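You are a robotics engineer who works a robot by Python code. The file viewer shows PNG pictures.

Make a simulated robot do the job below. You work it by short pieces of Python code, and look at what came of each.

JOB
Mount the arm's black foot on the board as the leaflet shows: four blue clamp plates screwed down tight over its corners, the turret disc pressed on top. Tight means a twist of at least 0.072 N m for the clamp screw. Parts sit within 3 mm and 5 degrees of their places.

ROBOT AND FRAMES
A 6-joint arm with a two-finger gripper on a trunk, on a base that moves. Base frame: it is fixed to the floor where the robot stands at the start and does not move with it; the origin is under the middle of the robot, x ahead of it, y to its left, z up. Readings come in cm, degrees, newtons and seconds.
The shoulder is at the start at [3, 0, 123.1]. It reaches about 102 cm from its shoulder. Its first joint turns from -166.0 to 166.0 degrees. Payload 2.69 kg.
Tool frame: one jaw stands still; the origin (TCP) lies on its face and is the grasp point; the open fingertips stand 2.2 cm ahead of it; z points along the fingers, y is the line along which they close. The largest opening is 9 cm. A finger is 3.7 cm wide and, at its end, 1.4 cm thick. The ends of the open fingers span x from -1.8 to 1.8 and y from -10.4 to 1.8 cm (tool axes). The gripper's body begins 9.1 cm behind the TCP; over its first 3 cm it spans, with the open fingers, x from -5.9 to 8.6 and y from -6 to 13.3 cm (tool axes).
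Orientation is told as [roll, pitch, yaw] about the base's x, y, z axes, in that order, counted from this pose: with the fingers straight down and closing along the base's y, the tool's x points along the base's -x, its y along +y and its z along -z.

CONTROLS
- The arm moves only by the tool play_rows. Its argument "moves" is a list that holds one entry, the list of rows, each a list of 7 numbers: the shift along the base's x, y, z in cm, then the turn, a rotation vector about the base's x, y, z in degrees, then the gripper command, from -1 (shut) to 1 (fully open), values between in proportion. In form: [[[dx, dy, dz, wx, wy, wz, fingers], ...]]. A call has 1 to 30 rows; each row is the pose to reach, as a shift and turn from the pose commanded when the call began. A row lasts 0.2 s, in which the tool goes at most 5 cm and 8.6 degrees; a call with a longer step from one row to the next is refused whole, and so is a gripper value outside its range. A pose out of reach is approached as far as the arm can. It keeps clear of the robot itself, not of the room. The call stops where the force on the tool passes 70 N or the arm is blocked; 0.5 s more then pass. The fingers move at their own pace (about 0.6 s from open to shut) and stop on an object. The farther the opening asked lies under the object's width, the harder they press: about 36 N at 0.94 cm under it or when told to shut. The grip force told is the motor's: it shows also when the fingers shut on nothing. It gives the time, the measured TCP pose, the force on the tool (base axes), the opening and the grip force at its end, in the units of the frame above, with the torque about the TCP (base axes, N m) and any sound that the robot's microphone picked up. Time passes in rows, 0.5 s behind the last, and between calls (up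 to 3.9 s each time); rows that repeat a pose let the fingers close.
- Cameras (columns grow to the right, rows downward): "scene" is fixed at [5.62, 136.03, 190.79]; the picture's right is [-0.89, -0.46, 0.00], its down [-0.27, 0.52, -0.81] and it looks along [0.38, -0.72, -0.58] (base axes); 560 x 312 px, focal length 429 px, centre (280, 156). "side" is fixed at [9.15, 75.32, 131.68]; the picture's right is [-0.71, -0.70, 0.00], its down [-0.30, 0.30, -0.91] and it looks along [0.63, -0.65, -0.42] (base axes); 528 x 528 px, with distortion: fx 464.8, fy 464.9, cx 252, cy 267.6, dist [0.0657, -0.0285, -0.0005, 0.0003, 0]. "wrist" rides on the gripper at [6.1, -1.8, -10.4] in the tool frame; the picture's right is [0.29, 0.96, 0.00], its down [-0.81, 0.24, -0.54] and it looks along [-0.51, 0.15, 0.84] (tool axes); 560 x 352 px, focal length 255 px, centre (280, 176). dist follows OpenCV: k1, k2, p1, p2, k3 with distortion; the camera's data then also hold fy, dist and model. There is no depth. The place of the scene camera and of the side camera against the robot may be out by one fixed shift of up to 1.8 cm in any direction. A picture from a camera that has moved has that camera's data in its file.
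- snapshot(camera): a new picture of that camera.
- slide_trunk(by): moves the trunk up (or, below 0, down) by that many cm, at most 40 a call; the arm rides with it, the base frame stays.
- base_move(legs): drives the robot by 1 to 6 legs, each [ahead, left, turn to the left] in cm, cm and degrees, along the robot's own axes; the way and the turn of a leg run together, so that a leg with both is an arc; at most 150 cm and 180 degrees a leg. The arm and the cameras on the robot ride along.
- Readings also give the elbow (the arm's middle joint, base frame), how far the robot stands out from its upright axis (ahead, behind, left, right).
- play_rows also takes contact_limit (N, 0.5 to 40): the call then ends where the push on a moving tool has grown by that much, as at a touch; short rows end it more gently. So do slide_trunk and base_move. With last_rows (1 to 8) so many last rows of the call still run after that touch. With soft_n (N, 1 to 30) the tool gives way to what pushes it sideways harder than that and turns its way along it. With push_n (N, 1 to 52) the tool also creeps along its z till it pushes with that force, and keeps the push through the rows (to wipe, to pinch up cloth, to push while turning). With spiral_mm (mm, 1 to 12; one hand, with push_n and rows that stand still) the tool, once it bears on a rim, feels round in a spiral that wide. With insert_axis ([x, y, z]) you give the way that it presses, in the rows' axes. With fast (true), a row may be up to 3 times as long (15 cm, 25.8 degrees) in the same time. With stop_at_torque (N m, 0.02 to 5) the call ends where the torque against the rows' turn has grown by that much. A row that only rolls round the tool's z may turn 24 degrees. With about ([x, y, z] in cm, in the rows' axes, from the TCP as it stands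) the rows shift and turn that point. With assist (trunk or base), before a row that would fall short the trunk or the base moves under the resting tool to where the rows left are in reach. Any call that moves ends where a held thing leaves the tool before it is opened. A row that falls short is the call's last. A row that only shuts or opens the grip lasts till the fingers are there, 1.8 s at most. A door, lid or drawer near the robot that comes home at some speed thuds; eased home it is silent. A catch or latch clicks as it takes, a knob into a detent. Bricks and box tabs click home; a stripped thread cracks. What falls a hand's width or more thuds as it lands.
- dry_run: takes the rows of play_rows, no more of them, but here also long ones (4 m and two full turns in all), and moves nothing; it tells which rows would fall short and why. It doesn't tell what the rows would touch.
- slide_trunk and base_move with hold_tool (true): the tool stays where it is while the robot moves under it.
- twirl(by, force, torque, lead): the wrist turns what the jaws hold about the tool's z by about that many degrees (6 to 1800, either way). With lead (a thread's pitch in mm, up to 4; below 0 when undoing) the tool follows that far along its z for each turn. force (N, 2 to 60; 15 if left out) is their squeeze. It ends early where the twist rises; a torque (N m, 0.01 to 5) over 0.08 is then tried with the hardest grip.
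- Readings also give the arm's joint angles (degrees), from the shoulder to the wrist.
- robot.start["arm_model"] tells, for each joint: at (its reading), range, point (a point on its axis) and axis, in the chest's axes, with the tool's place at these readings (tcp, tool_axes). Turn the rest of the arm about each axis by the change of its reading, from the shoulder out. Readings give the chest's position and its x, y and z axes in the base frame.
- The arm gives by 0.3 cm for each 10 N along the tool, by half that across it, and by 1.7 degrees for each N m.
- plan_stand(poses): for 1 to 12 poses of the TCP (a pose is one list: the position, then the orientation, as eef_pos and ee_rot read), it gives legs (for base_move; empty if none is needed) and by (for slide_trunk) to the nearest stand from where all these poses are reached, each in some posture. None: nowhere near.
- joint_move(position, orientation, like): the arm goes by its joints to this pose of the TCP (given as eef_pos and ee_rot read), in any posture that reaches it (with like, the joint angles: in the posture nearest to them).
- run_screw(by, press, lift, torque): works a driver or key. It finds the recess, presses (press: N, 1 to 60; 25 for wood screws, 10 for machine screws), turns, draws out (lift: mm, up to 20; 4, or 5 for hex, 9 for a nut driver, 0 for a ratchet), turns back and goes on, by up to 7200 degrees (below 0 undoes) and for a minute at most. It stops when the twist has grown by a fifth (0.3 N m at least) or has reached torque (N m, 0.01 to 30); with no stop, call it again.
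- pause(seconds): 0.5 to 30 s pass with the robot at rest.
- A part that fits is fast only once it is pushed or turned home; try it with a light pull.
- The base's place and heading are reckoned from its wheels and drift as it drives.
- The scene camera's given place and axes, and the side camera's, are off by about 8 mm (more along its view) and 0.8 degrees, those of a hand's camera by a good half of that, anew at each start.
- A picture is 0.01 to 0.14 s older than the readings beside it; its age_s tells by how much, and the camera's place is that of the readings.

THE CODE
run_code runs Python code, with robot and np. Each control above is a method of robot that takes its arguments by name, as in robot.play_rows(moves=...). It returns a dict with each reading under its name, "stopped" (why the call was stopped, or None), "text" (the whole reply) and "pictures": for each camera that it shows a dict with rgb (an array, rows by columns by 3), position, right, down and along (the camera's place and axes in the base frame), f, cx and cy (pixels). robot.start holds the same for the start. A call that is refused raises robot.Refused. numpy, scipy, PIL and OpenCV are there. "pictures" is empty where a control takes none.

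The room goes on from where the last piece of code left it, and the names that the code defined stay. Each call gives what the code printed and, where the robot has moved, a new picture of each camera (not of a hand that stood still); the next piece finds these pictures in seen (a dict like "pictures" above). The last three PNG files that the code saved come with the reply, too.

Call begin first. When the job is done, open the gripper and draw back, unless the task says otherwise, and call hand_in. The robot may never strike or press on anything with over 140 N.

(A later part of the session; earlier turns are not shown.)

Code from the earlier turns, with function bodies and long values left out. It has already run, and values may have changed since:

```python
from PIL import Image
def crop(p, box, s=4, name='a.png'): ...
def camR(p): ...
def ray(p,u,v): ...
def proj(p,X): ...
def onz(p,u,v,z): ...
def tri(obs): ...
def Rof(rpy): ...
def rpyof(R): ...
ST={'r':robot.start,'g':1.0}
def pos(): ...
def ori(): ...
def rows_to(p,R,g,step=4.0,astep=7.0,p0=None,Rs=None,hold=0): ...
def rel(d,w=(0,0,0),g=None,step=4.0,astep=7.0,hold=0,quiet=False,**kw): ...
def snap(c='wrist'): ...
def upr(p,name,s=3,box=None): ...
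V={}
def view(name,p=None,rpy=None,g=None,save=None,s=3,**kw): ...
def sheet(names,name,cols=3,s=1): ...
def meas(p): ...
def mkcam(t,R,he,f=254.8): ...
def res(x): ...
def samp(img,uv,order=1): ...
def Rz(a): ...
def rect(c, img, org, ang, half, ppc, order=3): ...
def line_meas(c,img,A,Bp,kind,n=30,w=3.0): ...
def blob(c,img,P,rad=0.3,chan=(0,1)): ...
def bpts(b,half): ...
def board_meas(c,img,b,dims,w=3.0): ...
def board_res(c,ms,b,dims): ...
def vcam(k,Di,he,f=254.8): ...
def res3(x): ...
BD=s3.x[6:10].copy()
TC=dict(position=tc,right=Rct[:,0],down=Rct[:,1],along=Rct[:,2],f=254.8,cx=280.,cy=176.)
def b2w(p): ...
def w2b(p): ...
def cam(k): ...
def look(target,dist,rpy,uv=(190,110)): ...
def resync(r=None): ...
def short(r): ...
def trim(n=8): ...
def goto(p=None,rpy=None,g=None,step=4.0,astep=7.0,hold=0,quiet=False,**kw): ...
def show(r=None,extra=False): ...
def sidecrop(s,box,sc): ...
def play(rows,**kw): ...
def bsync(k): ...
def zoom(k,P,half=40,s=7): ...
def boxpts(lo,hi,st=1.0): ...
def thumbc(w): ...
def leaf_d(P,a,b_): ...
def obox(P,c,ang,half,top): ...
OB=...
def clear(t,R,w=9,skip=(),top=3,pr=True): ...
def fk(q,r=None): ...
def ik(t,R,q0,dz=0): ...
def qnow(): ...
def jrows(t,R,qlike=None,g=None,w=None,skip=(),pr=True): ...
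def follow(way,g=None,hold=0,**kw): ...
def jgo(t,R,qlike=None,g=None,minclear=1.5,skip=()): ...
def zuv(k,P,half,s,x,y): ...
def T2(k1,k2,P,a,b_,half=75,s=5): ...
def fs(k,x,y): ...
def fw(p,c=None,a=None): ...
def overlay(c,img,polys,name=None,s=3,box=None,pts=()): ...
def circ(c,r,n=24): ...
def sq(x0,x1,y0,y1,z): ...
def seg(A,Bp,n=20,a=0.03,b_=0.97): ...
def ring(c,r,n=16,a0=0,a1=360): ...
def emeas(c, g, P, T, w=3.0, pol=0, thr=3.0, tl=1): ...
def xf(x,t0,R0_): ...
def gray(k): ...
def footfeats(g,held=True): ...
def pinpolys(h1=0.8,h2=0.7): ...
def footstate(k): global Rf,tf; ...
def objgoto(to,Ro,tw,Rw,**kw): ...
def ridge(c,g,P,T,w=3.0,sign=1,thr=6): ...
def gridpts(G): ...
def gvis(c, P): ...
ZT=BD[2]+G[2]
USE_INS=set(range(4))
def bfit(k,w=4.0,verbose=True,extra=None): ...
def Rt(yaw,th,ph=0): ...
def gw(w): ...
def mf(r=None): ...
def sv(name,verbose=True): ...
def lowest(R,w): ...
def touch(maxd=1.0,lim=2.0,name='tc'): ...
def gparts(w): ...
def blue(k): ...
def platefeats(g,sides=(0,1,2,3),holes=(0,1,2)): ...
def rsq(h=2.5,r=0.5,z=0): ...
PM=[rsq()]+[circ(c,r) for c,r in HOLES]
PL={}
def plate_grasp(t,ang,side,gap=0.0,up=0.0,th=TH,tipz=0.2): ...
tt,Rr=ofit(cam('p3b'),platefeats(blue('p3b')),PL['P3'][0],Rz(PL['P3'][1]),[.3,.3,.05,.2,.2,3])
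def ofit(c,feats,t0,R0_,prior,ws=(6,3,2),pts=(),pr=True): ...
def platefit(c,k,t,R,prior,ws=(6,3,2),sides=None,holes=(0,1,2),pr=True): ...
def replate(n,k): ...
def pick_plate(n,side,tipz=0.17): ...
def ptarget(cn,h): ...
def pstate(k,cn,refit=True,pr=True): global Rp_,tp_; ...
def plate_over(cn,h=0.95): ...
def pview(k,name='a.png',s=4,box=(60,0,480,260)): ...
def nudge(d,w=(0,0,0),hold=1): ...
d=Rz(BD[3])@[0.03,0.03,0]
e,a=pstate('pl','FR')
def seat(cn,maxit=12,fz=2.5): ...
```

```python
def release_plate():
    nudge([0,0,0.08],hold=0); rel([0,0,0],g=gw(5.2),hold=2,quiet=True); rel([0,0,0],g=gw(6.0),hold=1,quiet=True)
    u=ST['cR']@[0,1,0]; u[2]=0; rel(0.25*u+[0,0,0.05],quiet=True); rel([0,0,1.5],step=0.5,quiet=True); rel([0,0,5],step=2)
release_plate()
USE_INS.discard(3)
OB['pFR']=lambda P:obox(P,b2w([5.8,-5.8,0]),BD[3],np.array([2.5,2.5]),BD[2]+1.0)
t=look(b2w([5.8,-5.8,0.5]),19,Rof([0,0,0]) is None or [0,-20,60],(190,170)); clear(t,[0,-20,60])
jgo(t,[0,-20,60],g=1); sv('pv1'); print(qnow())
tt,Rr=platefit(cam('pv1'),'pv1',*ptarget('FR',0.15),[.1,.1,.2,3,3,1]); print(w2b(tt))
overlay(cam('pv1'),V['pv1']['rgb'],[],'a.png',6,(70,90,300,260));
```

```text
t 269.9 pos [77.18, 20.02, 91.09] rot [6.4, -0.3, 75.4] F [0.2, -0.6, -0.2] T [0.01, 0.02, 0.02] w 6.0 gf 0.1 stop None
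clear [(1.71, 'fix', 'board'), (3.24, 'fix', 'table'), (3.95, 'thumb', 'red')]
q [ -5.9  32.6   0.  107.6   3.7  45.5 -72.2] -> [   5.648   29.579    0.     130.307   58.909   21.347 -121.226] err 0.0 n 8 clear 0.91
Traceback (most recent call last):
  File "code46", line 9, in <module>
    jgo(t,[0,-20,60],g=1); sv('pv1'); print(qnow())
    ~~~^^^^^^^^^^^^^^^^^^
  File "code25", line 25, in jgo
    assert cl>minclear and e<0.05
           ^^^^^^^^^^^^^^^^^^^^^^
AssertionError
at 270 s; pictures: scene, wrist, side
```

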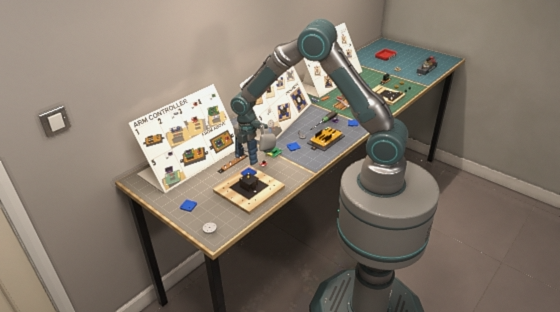

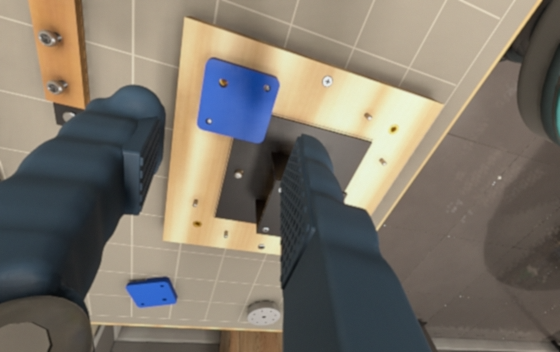

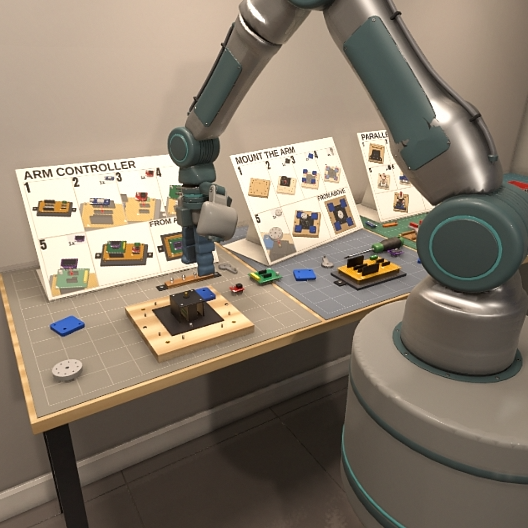

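```python
sv('pv0'); tt,Rr=platefit(cam('pv0'),'pv0',*ptarget('FR',0.15),[.1,.1,.2,3,3,1]); print(w2b(tt))
goto([72,4,92],[0,0,60],g=1,quiet=True)
t,R=plate_grasp(*PL['P2'],0,0.25,4); print(rpyof(R)); clear(*plate_grasp(*PL['P2'],0,0.25,0),w=6.3,top=5)
jgo(t,R,g=gw(6.4)); sv('p2b'); replate('P2','p2b')
Image.fromarray(zoom('p2b',b2w([5.8,-5.8,0.5]),50,8)).save('a.png')
tp0,Rp0=pick_plate('P2',0)
HS=(1,3)
for k in ['P2e','P2f']: tp_,Rp_=platefit(TC,k,tp0,Rp0,[.3,.3,.15,3,1,2],sides=HS)
overlay(TC,V['P2f']['rgb'],[tp_+P@Rp_.T for P in PM],'b.png',4,(100,50,380,250));
```

```text
bfit pv0 [-0.001 -0.099  0.     0.03   0.007  0.051] n 70 50 mad 0.24 true-cmd [-0.083  0.124 -0.063] [-0.064  0.097  0.001]
fit [ 0.034 -0.021 -0.172  1.502  2.016  0.32 ] n [16, 16, 16, 14, 14, 14] med [0.27, -0.13, -0.38, -0.05, 0.05, 0.03] mad 0.45
[ 5.838 -5.812  0.778]
[ 6.5  0.  50.1]
clear [(0.15, 'thumb', 'table'), (0.2, 'fix', 'table'), (4.13, 'thumb', 'leafM'), (4.28, 'fix', 'green'), (5.39, 'fix', 'pcb')]
q [ 12.4  24.1   0.  120.7   0.   34.8 -72.5] -> [ 26.165  34.252   0.    113.95    2.651  37.759 -78.556] err 0.0 n 4 clear 4.2
bfit p2b [-0.117 -0.167 -0.02   0.08   0.193  0.05 ] n 5 98 mad 0.26 true-cmd [-0.03  -0.43   0.073] [ 0.338 -0.263 -0.268]
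fit [ 0.045 -0.054  0.002  0.004 -0.    -0.31 ] n [16, 16, 16, 14, 14, 14] med [0.26, 0.26, 0.41, -0.07, -0.08, -0.05] mad 0.39
P2 (array([72.168, -8.009, 80.977]), np.float64(-40.21017829025499))
bfit P2c [-0.071 -0.09  -0.048  0.001  0.076  0.023] n 5 91 mad 0.33 true-cmd [ 0.046  0.232 -0.009] [-0.434 -0.134  0.06 ]
fit [-0.002 -0.002  0.002 -0.005  0.001 -0.011] n [16, 16, 16, 14, 14, 14] med [0.05, 0.13, 0.32, -0.12, 0.01, -0.07] mad 0.25
P2 (array([72.165, -8.011, 80.977]), np.float64(-40.220995290643465))
t 276.4 pos [70.32, -6.46, 82.34] rot [6.4, 0.0, 49.8] F [-0.9, -0.3, 1.0] T [-0.08, -0.04, -0.05] w 6.2 gf 0.2 stop stopped in row 7: the force on the tool changed by as much as was asked; the commanded pose now lies on the row's line, as far along as the tool got
   | stopped in row 7: the force on the tool changed by as much as was asked; the commanded pose now lies on the row's line, as far along as the tool got
bfit P2d [-0.122 -0.031  0.136  0.069  0.104 -0.012] n 0 82 mad 0.32 true-cmd [-0.064  0.106  0.181] [0.103 0.147 0.018]
off [-0.032  0.203  0.082]
5.2 5.23 0.0 [0.07 0.11 0.04]
4.8 4.94 4.7 [-0.29 -0.12  0.23]
4.3 4.9 19.2 [-0.15  0.02  0.99]
bfit P2e [-0.109 -0.077  0.034  0.042 -0.025 -0.066] n 0 82 mad 0.3 true-cmd [ 0.058 -0.045  0.094] [0.066 0.129 0.039]
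t 281.1 pos [70.44, -6.58, 83.58] rot [6.7, 0.1, 49.9] F [0.1, -0.4, 0.1] T [0.0, 0.04, 0.0] w 4.9 gf 19.7 stop None
bfit P2f [-0.07  -0.051  0.034  0.047 -0.04  -0.069] n 6 91 mad 0.31 true-cmd [-0.022  0.052 -0.083] [-0.052  0.    -0.002]
fit [-0.074  0.009  0.035  0.081 -0.245  0.105] n [16, 16, 16, 14] med [0.05, 0.06, 0.3, -0.0] mad 0.22
fit [-0.082  0.007  0.045  0.041 -0.241  0.046] n [16, 16, 16, 14] med [0.03, 0.06, 0.31, 0.01] mad 0.2
at 281 s; pictures: scene, wrist, side, a.png, b.png
```

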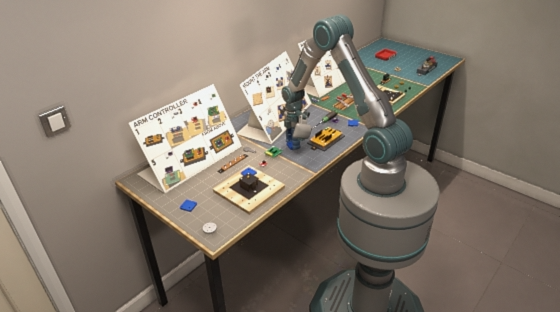

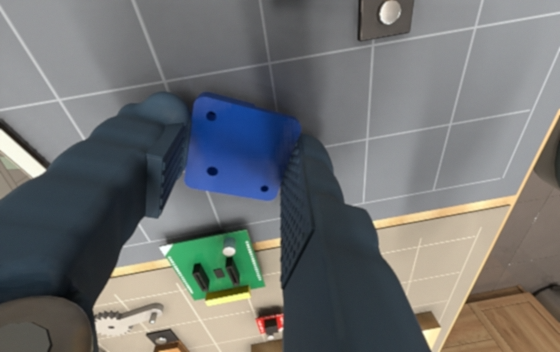

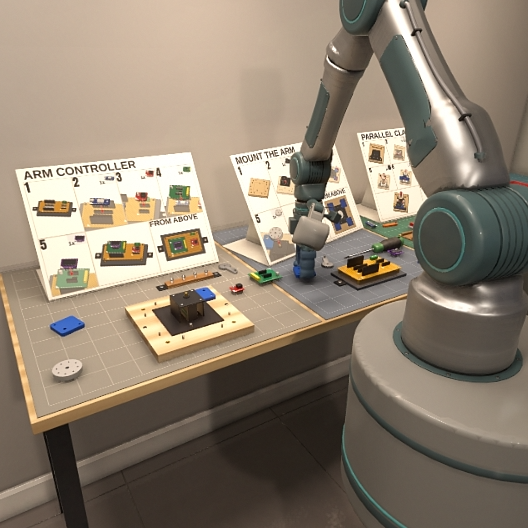

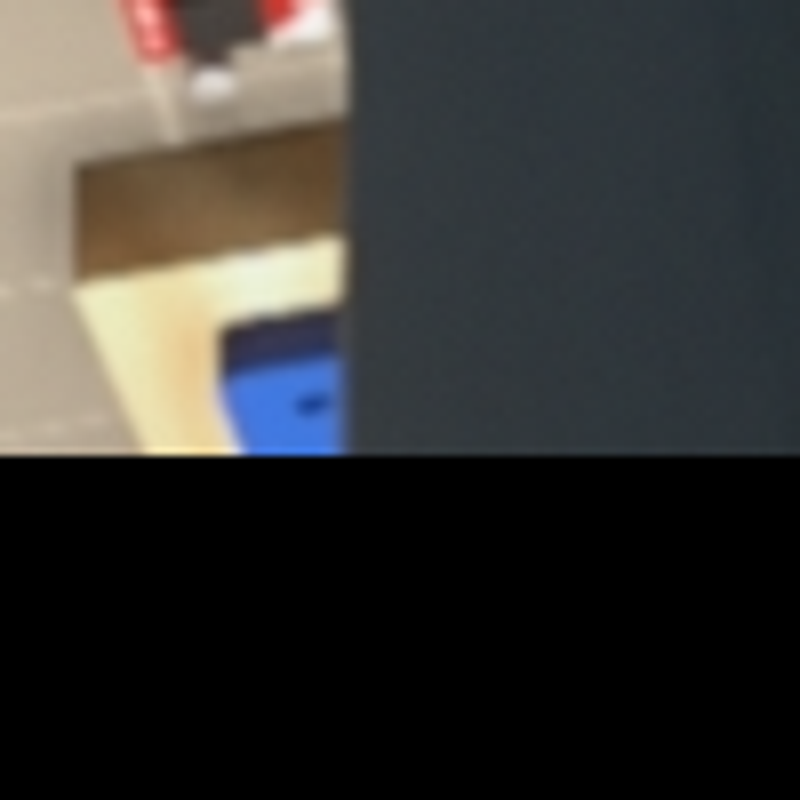

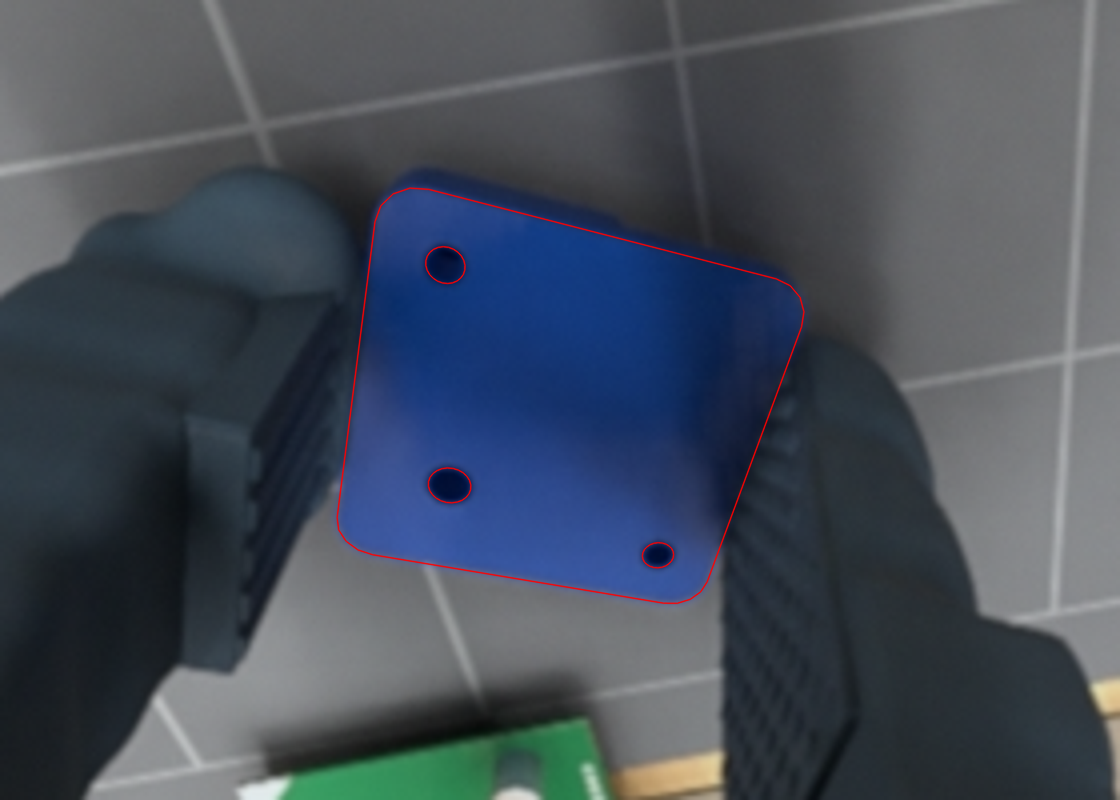

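```python
def plate_over(cn,h=0.95):
    t,R=ptarget(cn,h+1.5); objgoto(tp_,Rp_,t,R,step=1.5,hold=1,quiet=True); sv('pl'); pstate('pl',cn)
    objgoto(tp_,Rp_,*ptarget(cn,h+0.15),step=0.5,hold=1,quiet=True); sv('pl',False); e,a=pstate('pl',cn,pr=False); print(e,a)
    for i in range(4):
        w=[0,0,-a[2]*0.7] if abs(a[2])>0.35 else [0,0,0]
        d=-Rz(BD[3])@((e-[0,0,h])*[0.7,0.7,1]); d=d-np.cross(np.radians(w),ST['cR']@tp_)
        nudge(d,w); sv('pl',False); e,a=pstate('pl',cn,False,False); print(e,a)
        if abs(e[:2]).max()<0.04 and abs(a[2])<0.4: break
def seat(cn,maxit=16,fz=2.0):
    e,a=pstate('pl',cn,False,False)
    for i in range(maxit):
        F=mf()@Rz(BD[3]); d=np.zeros(3)
        if e[2]>0.55: d[:2]=-np.clip(e[:2]-[-0.015,0],-0.08,0.08)*0.6
        else: d[:2]=np.clip(F[:2]*0.012,-0.04,0.04)
        d[2]=-np.clip((fz+1-F[2])*0.035,-0.05,0.12)
        nudge(Rz(BD[3])@d,hold=2); sv('pl',False); e,a=pstate('pl',cn,False,False); print(d,'->',e,a,mf()@Rz(BD[3]),ST['r']['ft_torque'])
        if e[2]<0.25 and mf()[2]>1.2 or e[2]<0.05: break
    return e
def carry_plate(cn,via=None):
    global tp_,Rp_
    rel([0,0,9],step=2,quiet=True)
    if via is not None: via()
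    t,R=ptarget(cn,8); Rw=R@Rp_.T
    jgo(t-Rw@tp_,Rw)
    plate_over(cn)
tp_,Rp_=platefit(TC,'P2f',tp0,Rp0,[.3,.3,.02,.3,.3,2],sides=HS)
carry_plate('FL'); e=seat('FL'); pview('pl')
```

```text
fit [-0.063  0.011  0.007  0.068  0.062  0.132] n [16, 16, 16, 14] med [0.03, 0.04, 0.29, 0.01] mad 0.21
q [ 26.   28.6   0.  112.    2.2  45.7 -77.3] -> [-16.601  37.39    0.     95.649   4.365  52.617 -61.151] err 0.0 n 13 clear 4.25
bfit pl [ 0.029 -0.125 -0.085 -0.011  0.092  0.017] n 36 64 mad 0.18 true-cmd [ 0.045 -0.147  0.084] [0.1   0.034 0.038]
fit [0.004 0.001 0.003 0.006 0.071 0.166] n [16, 16, 16, 14] med [0.01, 0.0, 0.38, 0.05] mad 0.16
plate err [ 0.079 -0.13   2.529] [0.074 0.121 0.005]
[0.038 0.118 1.004] [-0.07   0.144  0.129]
[0.042 0.042 0.955] [-0.011  0.134  0.133]
[-0.055  0.029  0.947] [-0.042  0.103  0.116]
[ 0.01  -0.008  0.905] [-0.006  0.108  0.112]
[-0.015  0.005 -0.116] -> [ 0.074 -0.027  0.812] [-0.006  0.095  0.104] [ 0.146 -0.002 -0.2  ] [-0.03, 0.02, 0.0]
[-0.048  0.016 -0.112] -> [-0.058  0.047  0.715] [-0.041  0.116  0.129] [ 0.046  0.292 -0.1  ] [0.0, -0.02, -0.02]
[ 0.026 -0.028 -0.109] -> [-0.046 -0.042  0.575] [0.001 0.089 0.091] [0.792 0.172 0.36 ] [-0.02, -0.04, -0.01]
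[ 0.019  0.025 -0.092] -> [-0.047 -0.022  0.531] [-0.038  0.084  0.1  ] [0.704 0.076 0.03 ] [-0.01, 0.01, -0.01]
[ 0.008  0.001 -0.104] -> [-0.048  0.036  0.416] [-0.092 -0.043  0.071] [ 1.977 -1.3    0.58 ] [0.03, -0.08, 0.03]
[ 0.024 -0.016 -0.085] -> [-0.056  0.041  0.264] [-0.207 -0.028  0.042] [ 1.532 -1.109  0.02 ] [-0.06, 0.01, -0.03]
[ 0.018 -0.013 -0.104] -> [-0.054  0.04   0.262] [-0.193 -0.011  0.041] [ 0.889 -0.837  0.49 ] [-0.03, -0.01, -0.03]
[ 0.011 -0.01  -0.088] -> [-0.051 -0.042  0.217] [-0.128  0.013  0.069] [ 0.344  0.569 -0.3  ] [0.0, -0.01, 0.01]
[ 0.004  0.007 -0.116] -> [-0.006 -0.04   0.057] [-0.118  0.045  0.089] [-0.301  1.69  -0.36 ] [0.01, 0.02, 0.03]
[-0.004  0.02  -0.118] -> [-0.013 -0.039 -0.002] [-0.196  0.069  0.055] [-0.076 -0.331  2.53 ] [-0.03, -0.01, 0.0]
at 298 s; pictures: scene, wrist, side, a.png
```

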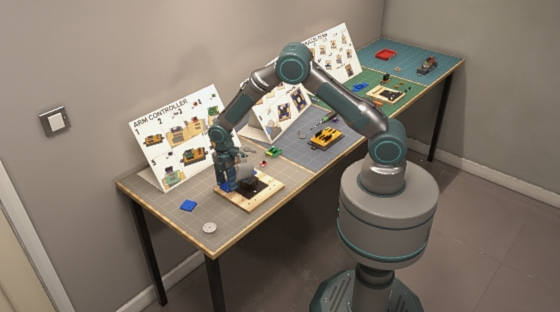

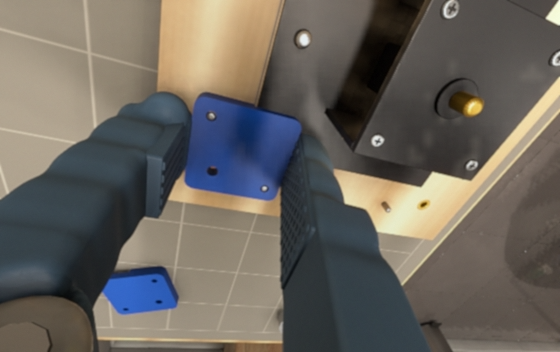

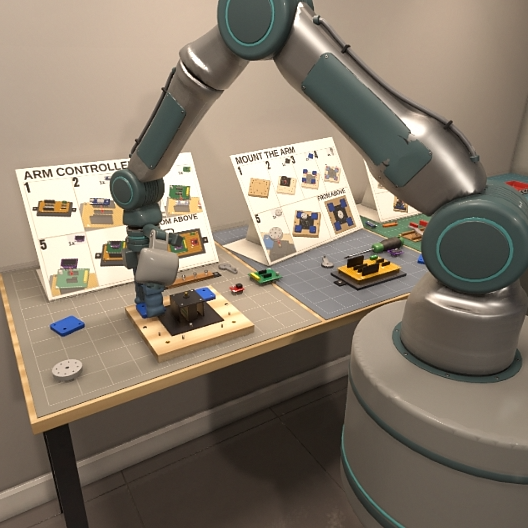

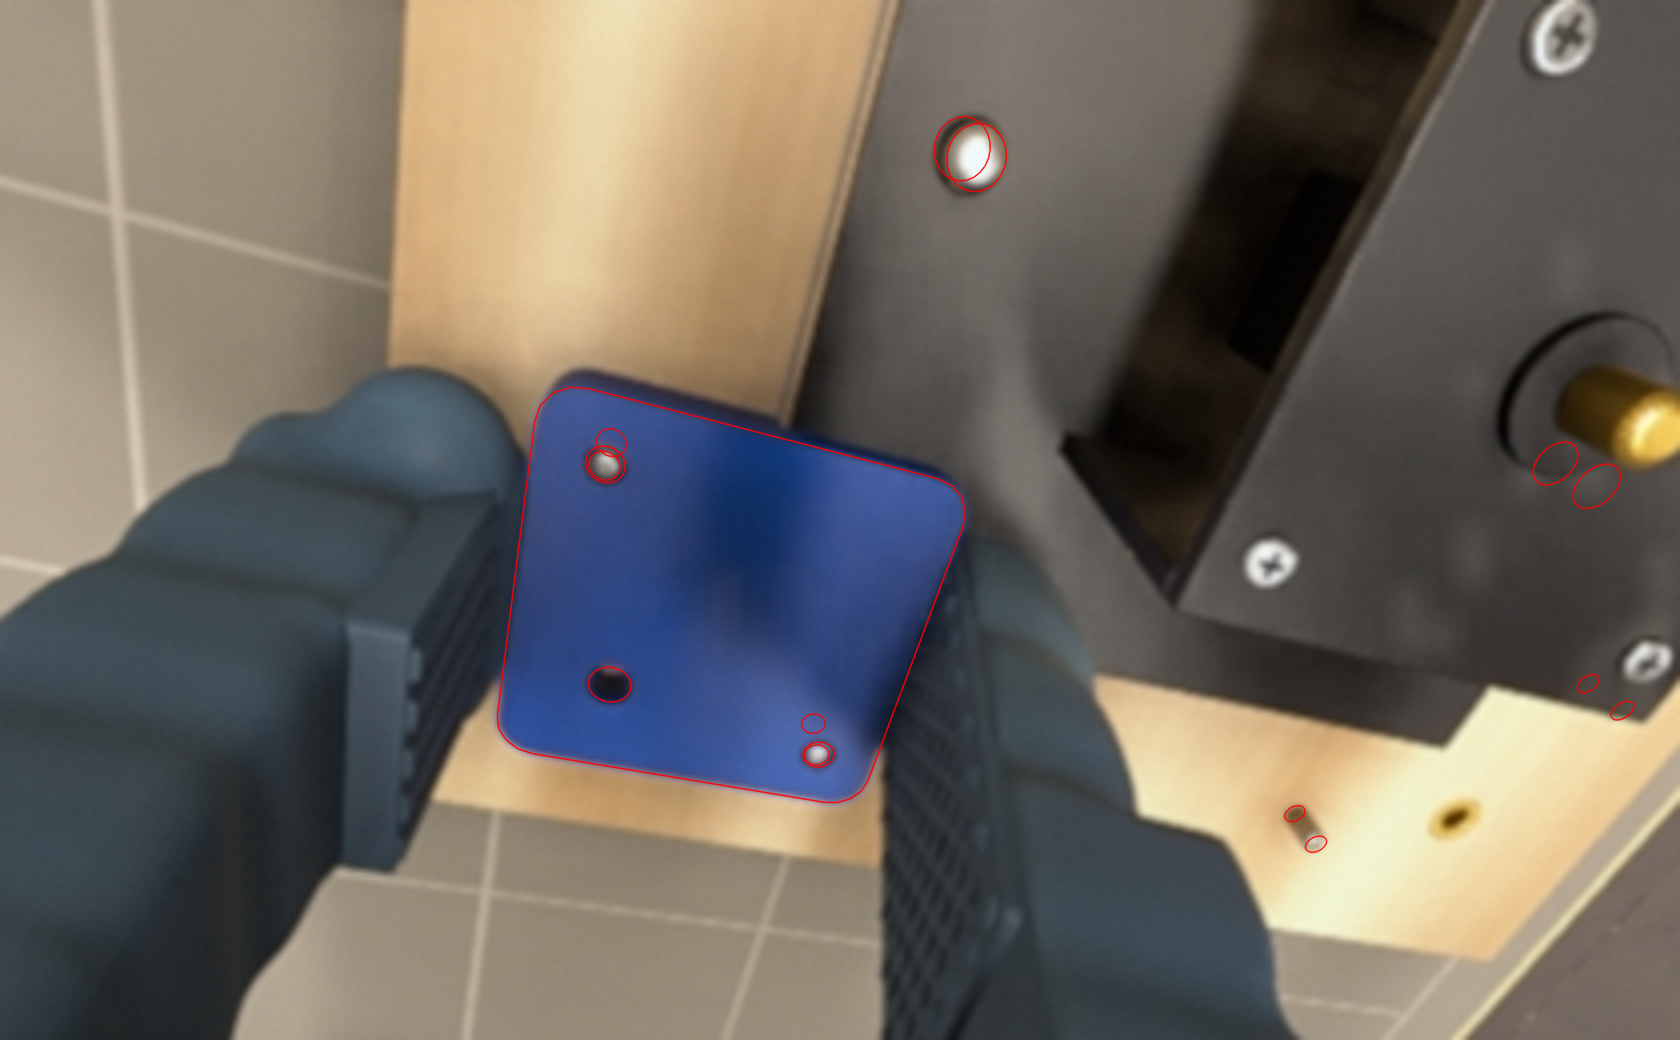

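```python
release_plate(); USE_INS.discard(2)
OB['pFL']=lambda P:obox(P,b2w([5.8,5.8,0]),BD[3],np.array([2.5,2.5]),BD[2]+1.0)
sv('pv2'); tt,Rr=platefit(cam('pv2'),'pv2',*ptarget('FL',0.0),[.1,.1,.2,3,3,1]); print(w2b(tt))
t,R=plate_grasp(*PL['P1'],1,0.25,4); print(rpyof(R)); clear(*plate_grasp(*PL['P1'],1,0.25,0),w=6.3,top=5)
goto([80,38,94],[0,0,0],quiet=True); goto([82,42,92],[0,0,-86],quiet=True)
jgo(t,R,g=gw(6.4)); sv('p1c'); replate('P1','p1c')
tp0,Rp0=pick_plate('P1',1)
HS=(0,2)
for k in ['P1e','P1f']: tp_,Rp_=platefit(TC,k,tp0,Rp0,[.3,.3,.15,3,1,2],sides=HS)
tp_,Rp_=platefit(TC,'P1f',tp0,Rp0,[.3,.3,.02,.3,.3,2],sides=HS)
```

```text
t 302.0 pos [80.18, 30.94, 91.12] rot [6.6, 0.0, 75.0] F [0.0, 0.4, 0.0] T [-0.02, -0.01, 0.01] w 5.96 gf 0.1 stop None
bfit pv2 [ 0.039 -0.132 -0.042  0.039  0.031  0.064] n 57 67 mad 0.21 true-cmd [-0.002 -0.02  -0.024] [ 0.016 -0.127  0.002]
fit [ 0.02  -0.028 -0.07  -0.305 -0.198 -0.085] n [16, 16, 16, 14, 14, 14] med [0.36, -0.42, -0.6, -0.01, -0.03, 0.07] mad 0.45
[5.827 5.779 0.73 ]
[  6.5     0.    -86.206]
clear [(0.15, 'thumb', 'table'), (0.2, 'fix', 'table'), (4.23, 'cam2', 'leafL'), (7.87, 'thumb', 'board'), (8.57, 'fix', 'leafL')]
q [-27.6  41.5   0.   88.3  -0.1  50.3 114.1] -> [-25.655  58.644   0.     63.249  -3.216  52.23  114.131] err 0.0 n 5 clear 4.1
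bfit p1c [-0.028 -0.006 -0.031  0.034  0.007 -0.046] n 22 90 mad 0.23 true-cmd [ 0.091 -0.05   0.062] [0.084 0.542 0.123]
fit [ 0.037 -0.061  0.005 -0.002  0.     0.148] n [16, 16, 16, 14, 14, 14] med [0.19, 0.34, 0.46, -0.19, -0.05, -0.14] mad 0.5
P1 (array([91.6  , 44.166, 80.98 ]), np.float64(93.94179606975283))
bfit P1c [-0.008 -0.039  0.006  0.028 -0.026  0.09 ] n 13 80 mad 0.18 true-cmd [-0.155  0.106 -0.069] [-0.153 -0.339 -0.031]
fit [-0.003  0.004  0.005 -0.     0.005 -0.032] n [16, 16, 16, 14, 14, 14] med [-0.02, 0.13, 0.36, -0.19, 0.0, -0.05] mad 0.32
P1 (array([91.596, 44.169, 80.979]), np.float64(93.909927866201))
t 311.7 pos [94.16, 44.34, 82.51] rot [6.5, 0.2, -86.2] F [-0.5, 0.3, 2.1] T [-0.01, 0.15, -0.05] w 6.22 gf 0.7 stop None
bfit P1d [ 0.002 -0.06   0.024  0.068 -0.082  0.028] n 10 74 mad 0.19 true-cmd [ 0.043 -0.061 -0.042] [ 0.311 -0.07  -0.07 ]
off [-0.064  0.233  0.069]
5.2 5.29 2.0 [-1.41  0.59  3.06]
4.8 5.0 5.1 [-1.3  -0.39  2.46]
4.3 4.86 19.4 [0.08 0.01 2.38]
bfit P1e [ 0.002 -0.028 -0.018  0.04   0.04  -0.01 ] n 10 75 mad 0.27 true-cmd [-0.04   0.031 -0.01 ] [-0.443  0.138  0.088]
t 316.9 pos [93.91, 44.38, 83.64] rot [6.5, -0.5, -86.1] F [0.1, 0.7, 0.2] T [-0.02, -0.02, 0.01] w 4.86 gf 20.1 stop None
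bfit P1f [-0.034 -0.026 -0.046  0.03  -0.058  0.047] n 13 77 mad 0.27 true-cmd [-0.042  0.009  0.015] [-0.021 -0.186 -0.024]
fit [ 0.     0.017 -0.017  0.003 -0.381 -0.088] n [16, 16, 16, 14] med [-0.07, 0.11, 0.38, -0.0] mad 0.29
fit [ 0.001  0.016 -0.02   0.015 -0.155 -0.119] n [16, 16, 16, 14] med [-0.08, 0.07, 0.37, -0.02] mad 0.2
fit [-0.005  0.016 -0.01   0.005 -0.16  -0.13 ] n [16, 16, 16, 14] med [-0.09, 0.09, 0.39, -0.05] mad 0.26
at 317 s; pictures: scene, wrist, side
```

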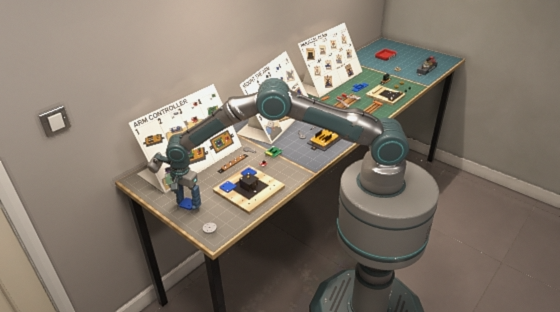

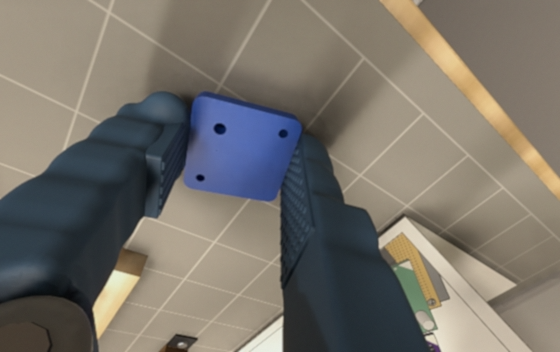

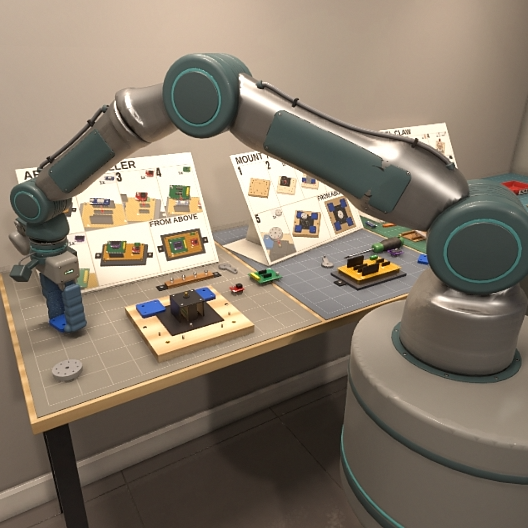

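```python
carry_plate('NL'); e=seat('NL'); pview('pl')
```

```text
q [-25.8  53.7   0.   62.8  -3.4  57.5 113.6] -> [-24.553  26.479   0.    115.765  -7.798  33.116 136.141] err 0.0 n 9 clear 4.08
bfit pl [ 0.027 -0.035 -0.023 -0.024 -0.007  0.042] n 53 72 mad 0.18 true-cmd [0.095 0.062 0.025] [ 0.118  0.186 -0.025]
fit [ 0.005 -0.003 -0.003 -0.053 -0.077  0.019] n [16, 16, 16, 14] med [-0.1, 0.05, 0.43, -0.19] mad 0.33
plate err [0.067 0.092 2.486] [ 0.152 -0.164 -0.164]
[0.007 0.009 1.035] [ 0.177 -0.115 -0.14 ]
[ 0.06  -0.065  0.999] [ 0.149 -0.135 -0.11 ]
[-0.006  0.045  0.851] [ 0.146 -0.116 -0.146]
[0.044 0.005 1.025] [ 0.148 -0.152 -0.116]
[-0.031 -0.025  0.969] [ 0.136 -0.143 -0.131]
[ 0.01   0.015 -0.088] -> [-0.041  0.02   0.934] [ 0.14  -0.129 -0.124] [ 0.305 -0.094 -0.12 ] [-0.03, 0.02, -0.01]
[ 0.015 -0.012 -0.109] -> [0.007 0.016 0.851] [ 0.145 -0.141 -0.129] [ 0.11   0.475 -0.5  ] [-0.03, -0.01, 0.0]
[-0.013 -0.01  -0.12 ] -> [-0.033  0.037  0.632] [ 0.163 -0.116 -0.103] [ 0.121 -0.485 -0.01 ] [0.04, 0.02, 0.01]
[ 0.011 -0.022 -0.105] -> [-0.039  0.04   0.475] [ 0.127 -0.085 -0.045] [ 0.253 -1.206  0.2  ] [-0.05, -0.04, 0.05]
[ 0.003 -0.014 -0.098] -> [-0.045  0.035  0.349] [ 0.055 -0.176 -0.072] [ 2.428 -0.132  0.26 ] [-0.04, -0.03, 0.02]
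[ 0.029 -0.002 -0.096] -> [-0.02  -0.002  0.187] [ 0.172 -0.116 -0.129] [ 0.01  -0.153 -0.15 ] [0.0, -0.02, 0.03]
[ 0.    -0.002 -0.11 ] -> [-0.001 -0.043  0.268] [ 0.111 -0.234 -0.144] [-0.258  1.608 -0.05 ] [0.05, 0.01, 0.0]
[-0.003  0.019 -0.107] -> [-0.019 -0.038  0.166] [ 0.152 -0.107 -0.126] [ 0.139 -0.284  0.88 ] [-0.01, -0.02, -0.02]
[ 0.002 -0.003 -0.074] -> [-0.013 -0.025  0.169] [ 0.147 -0.103 -0.125] [-0.13  -0.594  1.53 ] [0.04, 0.04, 0.01]
at 331 s; pictures: scene, wrist, side, a.png
```

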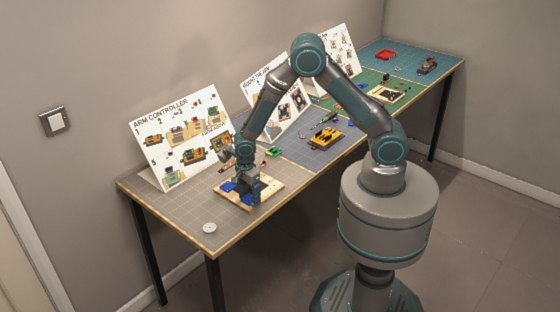

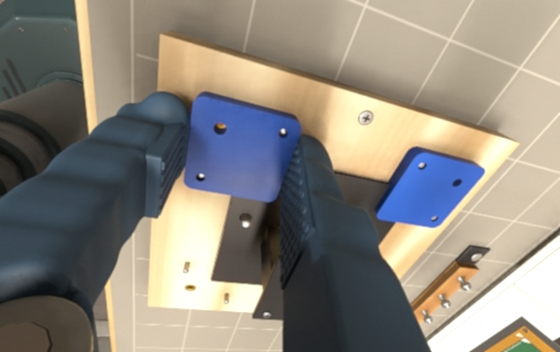

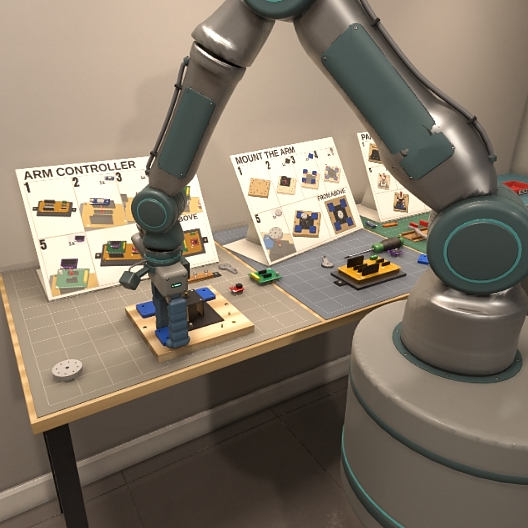

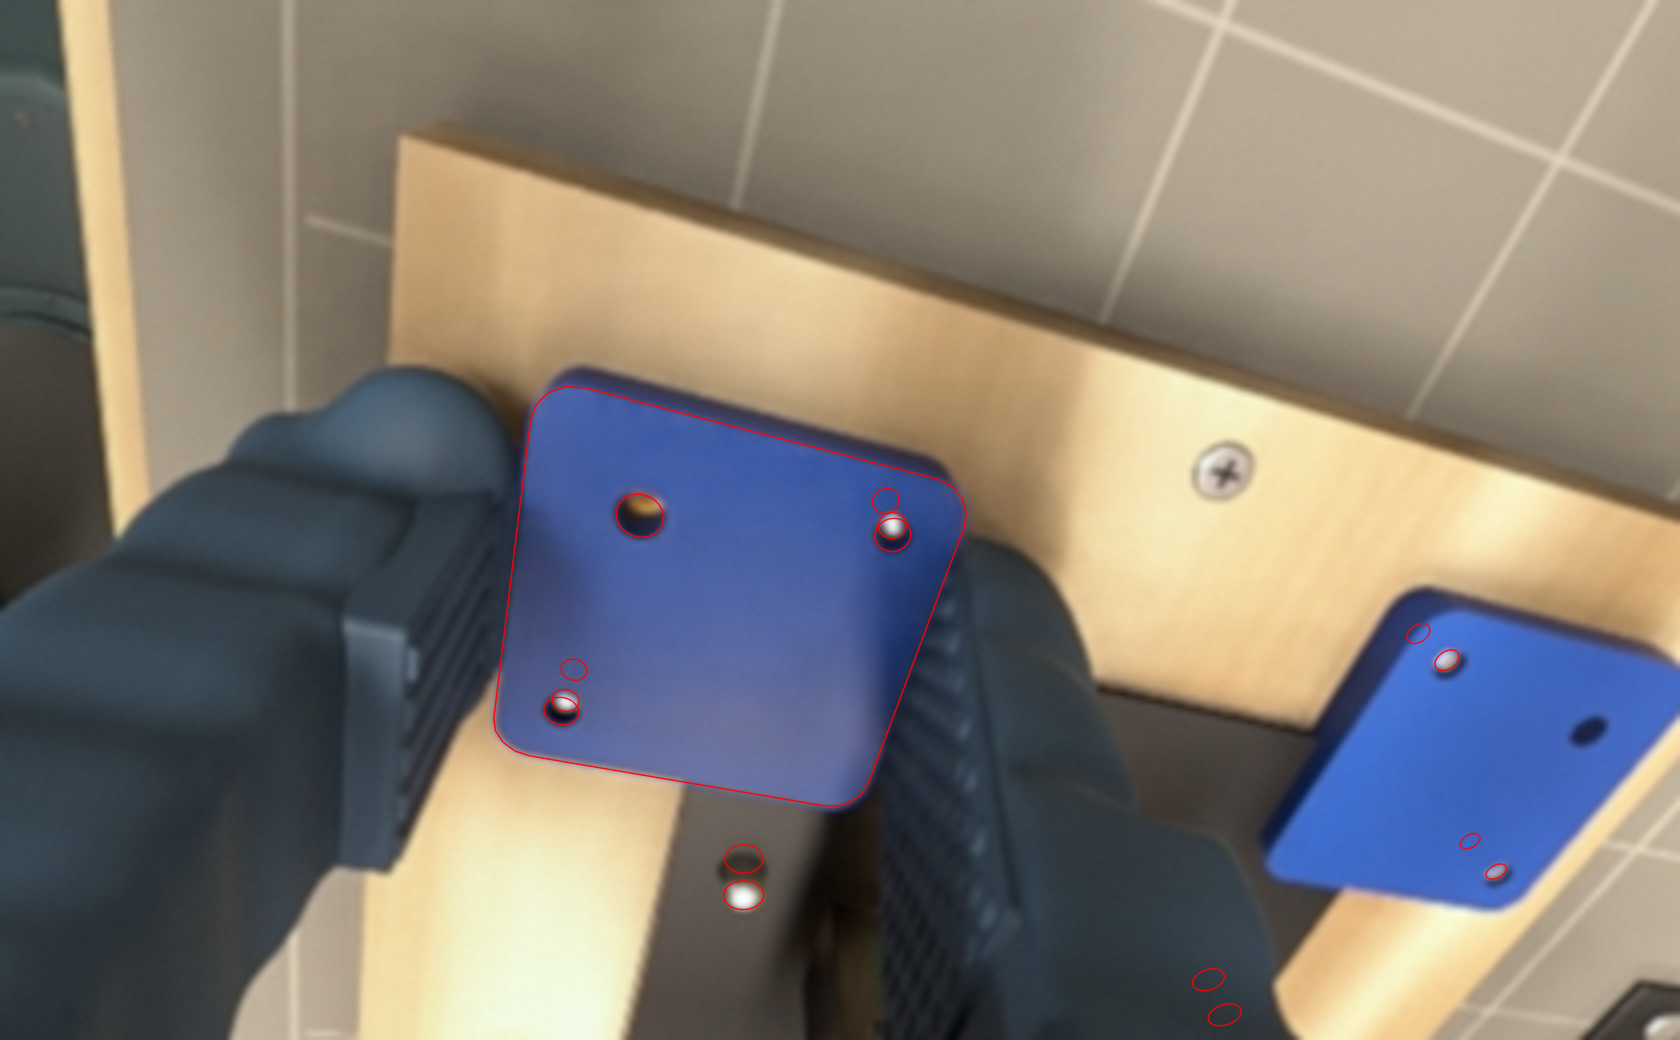

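```python
release_plate(); USE_INS.discard(1)
OB['pNL']=lambda P:obox(P,b2w([-5.8,5.8,0]),BD[3],np.array([2.5,2.5]),BD[2]+1.0)
sv('pv3')
for cn in ['NL','FL']:
    tt,Rr=platefit(cam('pv3'),'pv3',*ptarget(cn,0.0),[.05,.05,.2,3,3,1]); print(cn,w2b(tt))
Image.fromarray(zoom('pv3',b2w([-5.8,5.8,0.8]),60,7)).save('b.png')
goto([68,15,97],[0,0,-60],g=1,quiet=True); goto([60,-18,96],[0,0,-40],quiet=True)
P4=np.array([54.5,-37.5,81.0])
t=look(P4,21,[0,0,-40],(190,100)); jgo(t,[0,0,-40]); sv('p4a'); print(qnow())
Image.fromarray(rect(cam('p4a'),V['p4a']['rgb'],np.r_[P4[:2],ZT+0.8],0,10,50)).save('a.png')
```

```text
t 335.7 pos [73.87, 32.73, 91.03] rot [6.5, -0.2, -105.1] F [-0.4, 0.8, 0.7] T [0.03, 0.0, -0.01] w 5.99 gf 0.0 stop None
bfit pv3 [-0.03  -0.084 -0.003  0.023  0.053  0.065] n 68 81 mad 0.19 true-cmd [-0.079 -0.039 -0.112] [ 0.006 -0.236  0.046]
fit [-0.019 -0.003  0.008 -1.102 -1.507  0.748] n [16, 16, 16, 14, 14, 14] med [0.34, -0.56, -0.66, -0.04, 0.03, -0.05] mad 0.58
NL [-5.818  5.792  0.808]
fit [ 0.009 -0.029  0.05   0.283  1.183  0.092] n [16, 16, 16, 14, 14] med [0.29, -0.09, 0.21, 0.08, 0.29] mad 0.48
FL [5.816 5.775 0.85 ]
q [ 44.6  20.3   0.  119.2   0.3  40.4  -4.7] -> [ 55.927  35.624   0.    103.183   0.319  41.134 -16.039] err 0.0 n 5 clear 4.72
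bfit p4a [-0.146 -0.067  0.013 -0.013  0.004  0.056] n 0 54 mad 0.11 true-cmd [-0.108 -0.088  0.04 ] [0.027 0.078 0.031]
[ 55.7  35.4   0.  103.3   0.   41.1 -15.5]
at 342 s; pictures: scene, wrist, side, b.png, a.png
```

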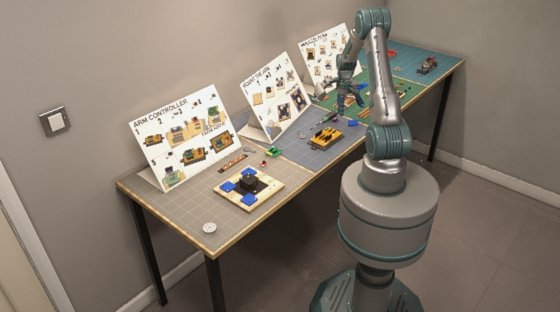

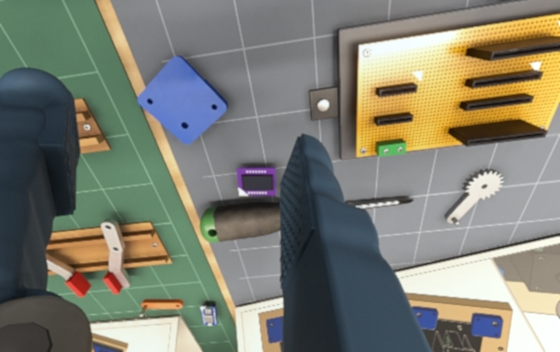

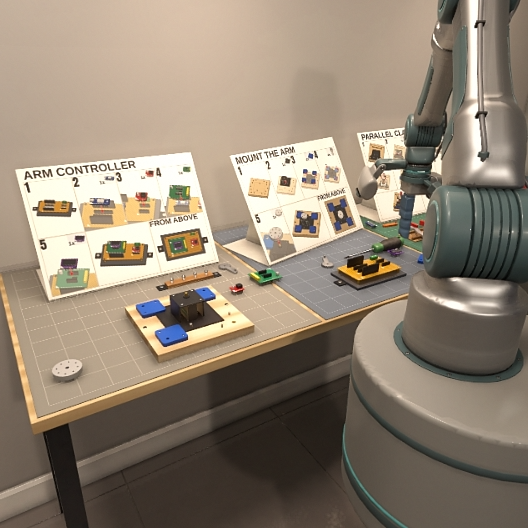

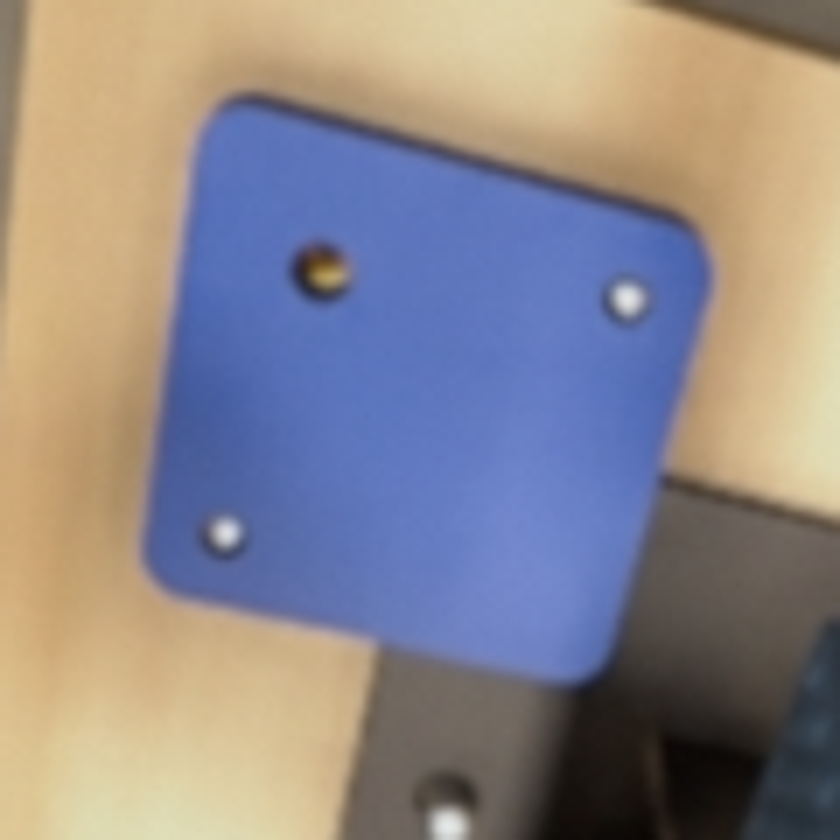

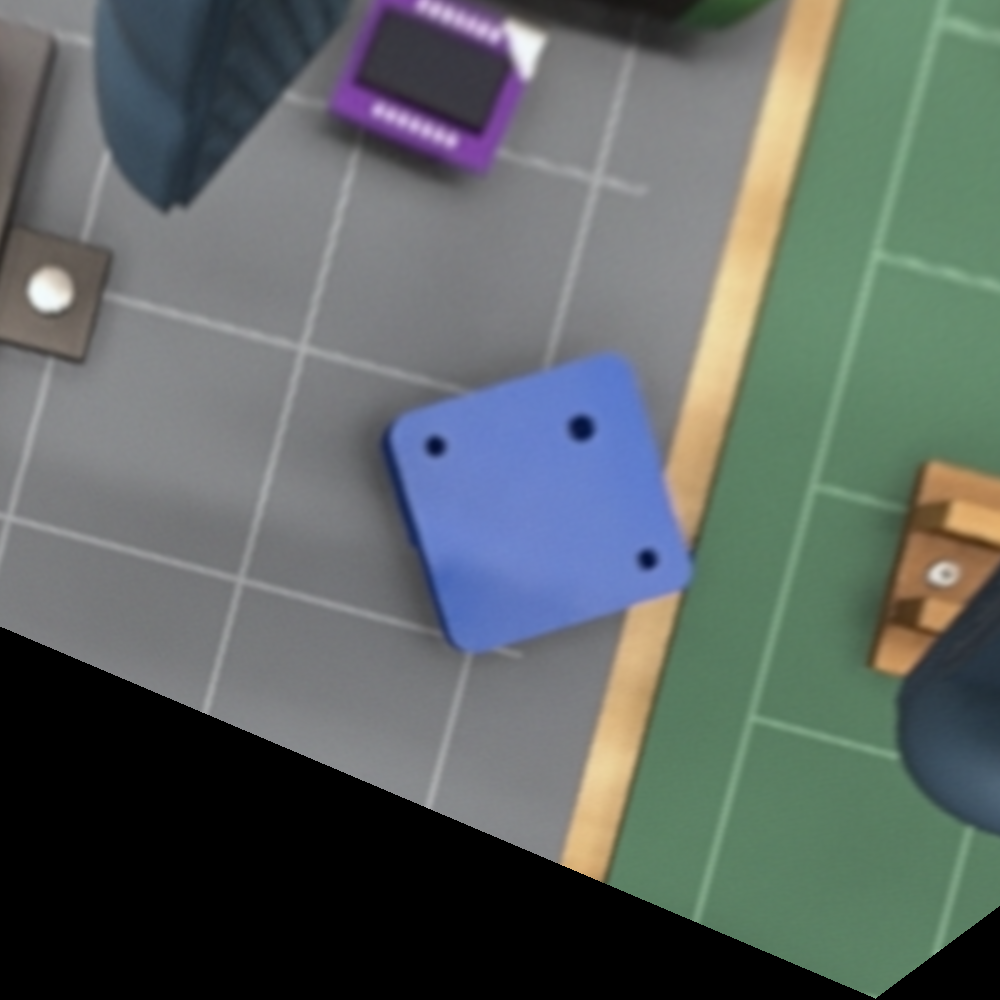

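```python
PL['P4']=(np.array([54.46,-38.32,ZT+0.8]),-73.4); replate('P4','p4a')
OB['rail']=lambda P:obox(P,np.array([53.1,-45.4])+(Rz(BD[3])@[0,-10,0])[:2],BD[3],np.array([2.3,10]),ZT+1.5)
OB['purple']=lambda P:obox(P,np.array([63.0,-36.3]),BD[3]-6,np.array([1.6,1.9]),ZT+1.3)
t,R=plate_grasp(*PL['P4'],0,0.25,4); print(rpyof(R)); clear(*plate_grasp(*PL['P4'],0,0.25,0),w=6.3,top=5)
jgo(t,R,g=gw(6.2)); sv('p4c'); replate('P4','p4c')
tp0,Rp0=pick_plate('P4',0,tipz=0.2)
HS=(1,3)
for k in ['P4e','P4f']: tp_,Rp_=platefit(TC,k,tp0,Rp0,[.3,.3,.15,3,1,2],sides=HS)
tp_,Rp_=platefit(TC,'P4f',tp0,Rp0,[.3,.3,.02,.3,.3,2],sides=HS)
```

```text
fit [-0.019 -0.015  0.005  0.001  0.     0.311] n [16, 16, 16, 14, 14, 14] med [0.31, 0.44, 0.4, -0.06, -0.23, -0.21] mad 0.69
P4 (array([ 54.441, -38.335,  80.979]), np.float64(-73.08921720867194))
[ 6.5    0.    16.911]
clear [(0.15, 'thumb', 'table'), (0.2, 'fix', 'table'), (1.07, 'thumb', 'rail'), (5.38, 'thumb', 'purple'), (5.88, 'fix', 'purple')]
q [ 55.7  35.4   0.  103.3   0.   41.1 -15.5] -> [ 62.697  43.202   0.     95.437   1.73   47.506 -80.621] err 0.0 n 10 clear 3.62
bfit p4c [-0.212  0.005  0.051  0.035  0.075  0.052] n 0 74 mad 0.08 true-cmd [-0.026  0.105  0.076] [ 0.434 -0.203  0.349]
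fit [-0.008  0.007  0.003  0.001  0.003 -0.07 ] n [16, 16, 16, 14, 14, 14] med [0.24, 0.37, 0.52, -0.12, -0.02, -0.12] mad 0.43
P4 (array([ 54.433, -38.328,  80.977]), np.float64(-73.15968747400129))
bfit P4c [-0.142 -0.039  0.032  0.106 -0.009 -0.002] n 0 62 mad 0.08 true-cmd [-0.062  0.094 -0.105] [-0.252  0.18  -0.246]
fit [-0.005 -0.003  0.009 -0.001  0.012  0.053] n [16, 16, 16, 14, 14, 14] med [0.08, 0.17, 0.42, -0.22, 0.03, -0.33] mad 0.33
P4 (array([ 54.427, -38.331,  80.983]), np.float64(-73.10637828479895))
t 347.6 pos [54.12, -35.93, 82.66] rot [6.2, 0.3, 16.6] F [0.3, -0.5, 0.2] T [0.02, 0.0, 0.02] w 6.21 gf 0.0 stop None
bfit P4d [-0.233 -0.047  0.032  0.067  0.043  0.033] n 0 51 mad 0.07 true-cmd [ 0.152 -0.016  0.005] [-0.255  0.175 -0.299]
off [-0.141  0.141  0.011]
5.2 5.18 0.0 [0.24 0.13 0.22]
4.8 4.91 5.0 [-0.44  0.22  0.07]
4.3 4.89 19.7 [-0.22 -0.08  0.95]
bfit P4e [-0.169 -0.076 -0.049  0.032  0.076 -0.098] n 0 49 mad 0.07 true-cmd [-0.068 -0.043 -0.019] [ 0.01  -0.028  0.204]
t 352.4 pos [53.76, -36.05, 83.6] rot [6.4, -0.1, 17.2] F [0.5, -0.1, 0.3] T [0.01, -0.01, -0.03] w 4.89 gf 19.3 stop None
bfit P4f [-0.181 -0.063 -0.042  0.111  0.054 -0.01 ] n 0 64 mad 0.09 true-cmd [-0.021  0.042 -0.028] [ 0.093 -0.009  0.05 ]
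fit [-0.061  0.037  0.045 -0.148 -0.154 -0.162] n [16, 16, 16, 14] med [0.05, 0.14, 0.33, 0.01] mad 0.27
fit [-0.046  0.04   0.022  0.064  0.202 -0.037] n [16, 16, 16, 14] med [0.02, 0.09, 0.41, 0.06] mad 0.2
fit [-0.038  0.041  0.009  0.055  0.21  -0.051] n [16, 16, 16, 14] med [0.03, 0.09, 0.41, 0.08] mad 0.26
at 352 s; pictures: scene, wrist, side
```

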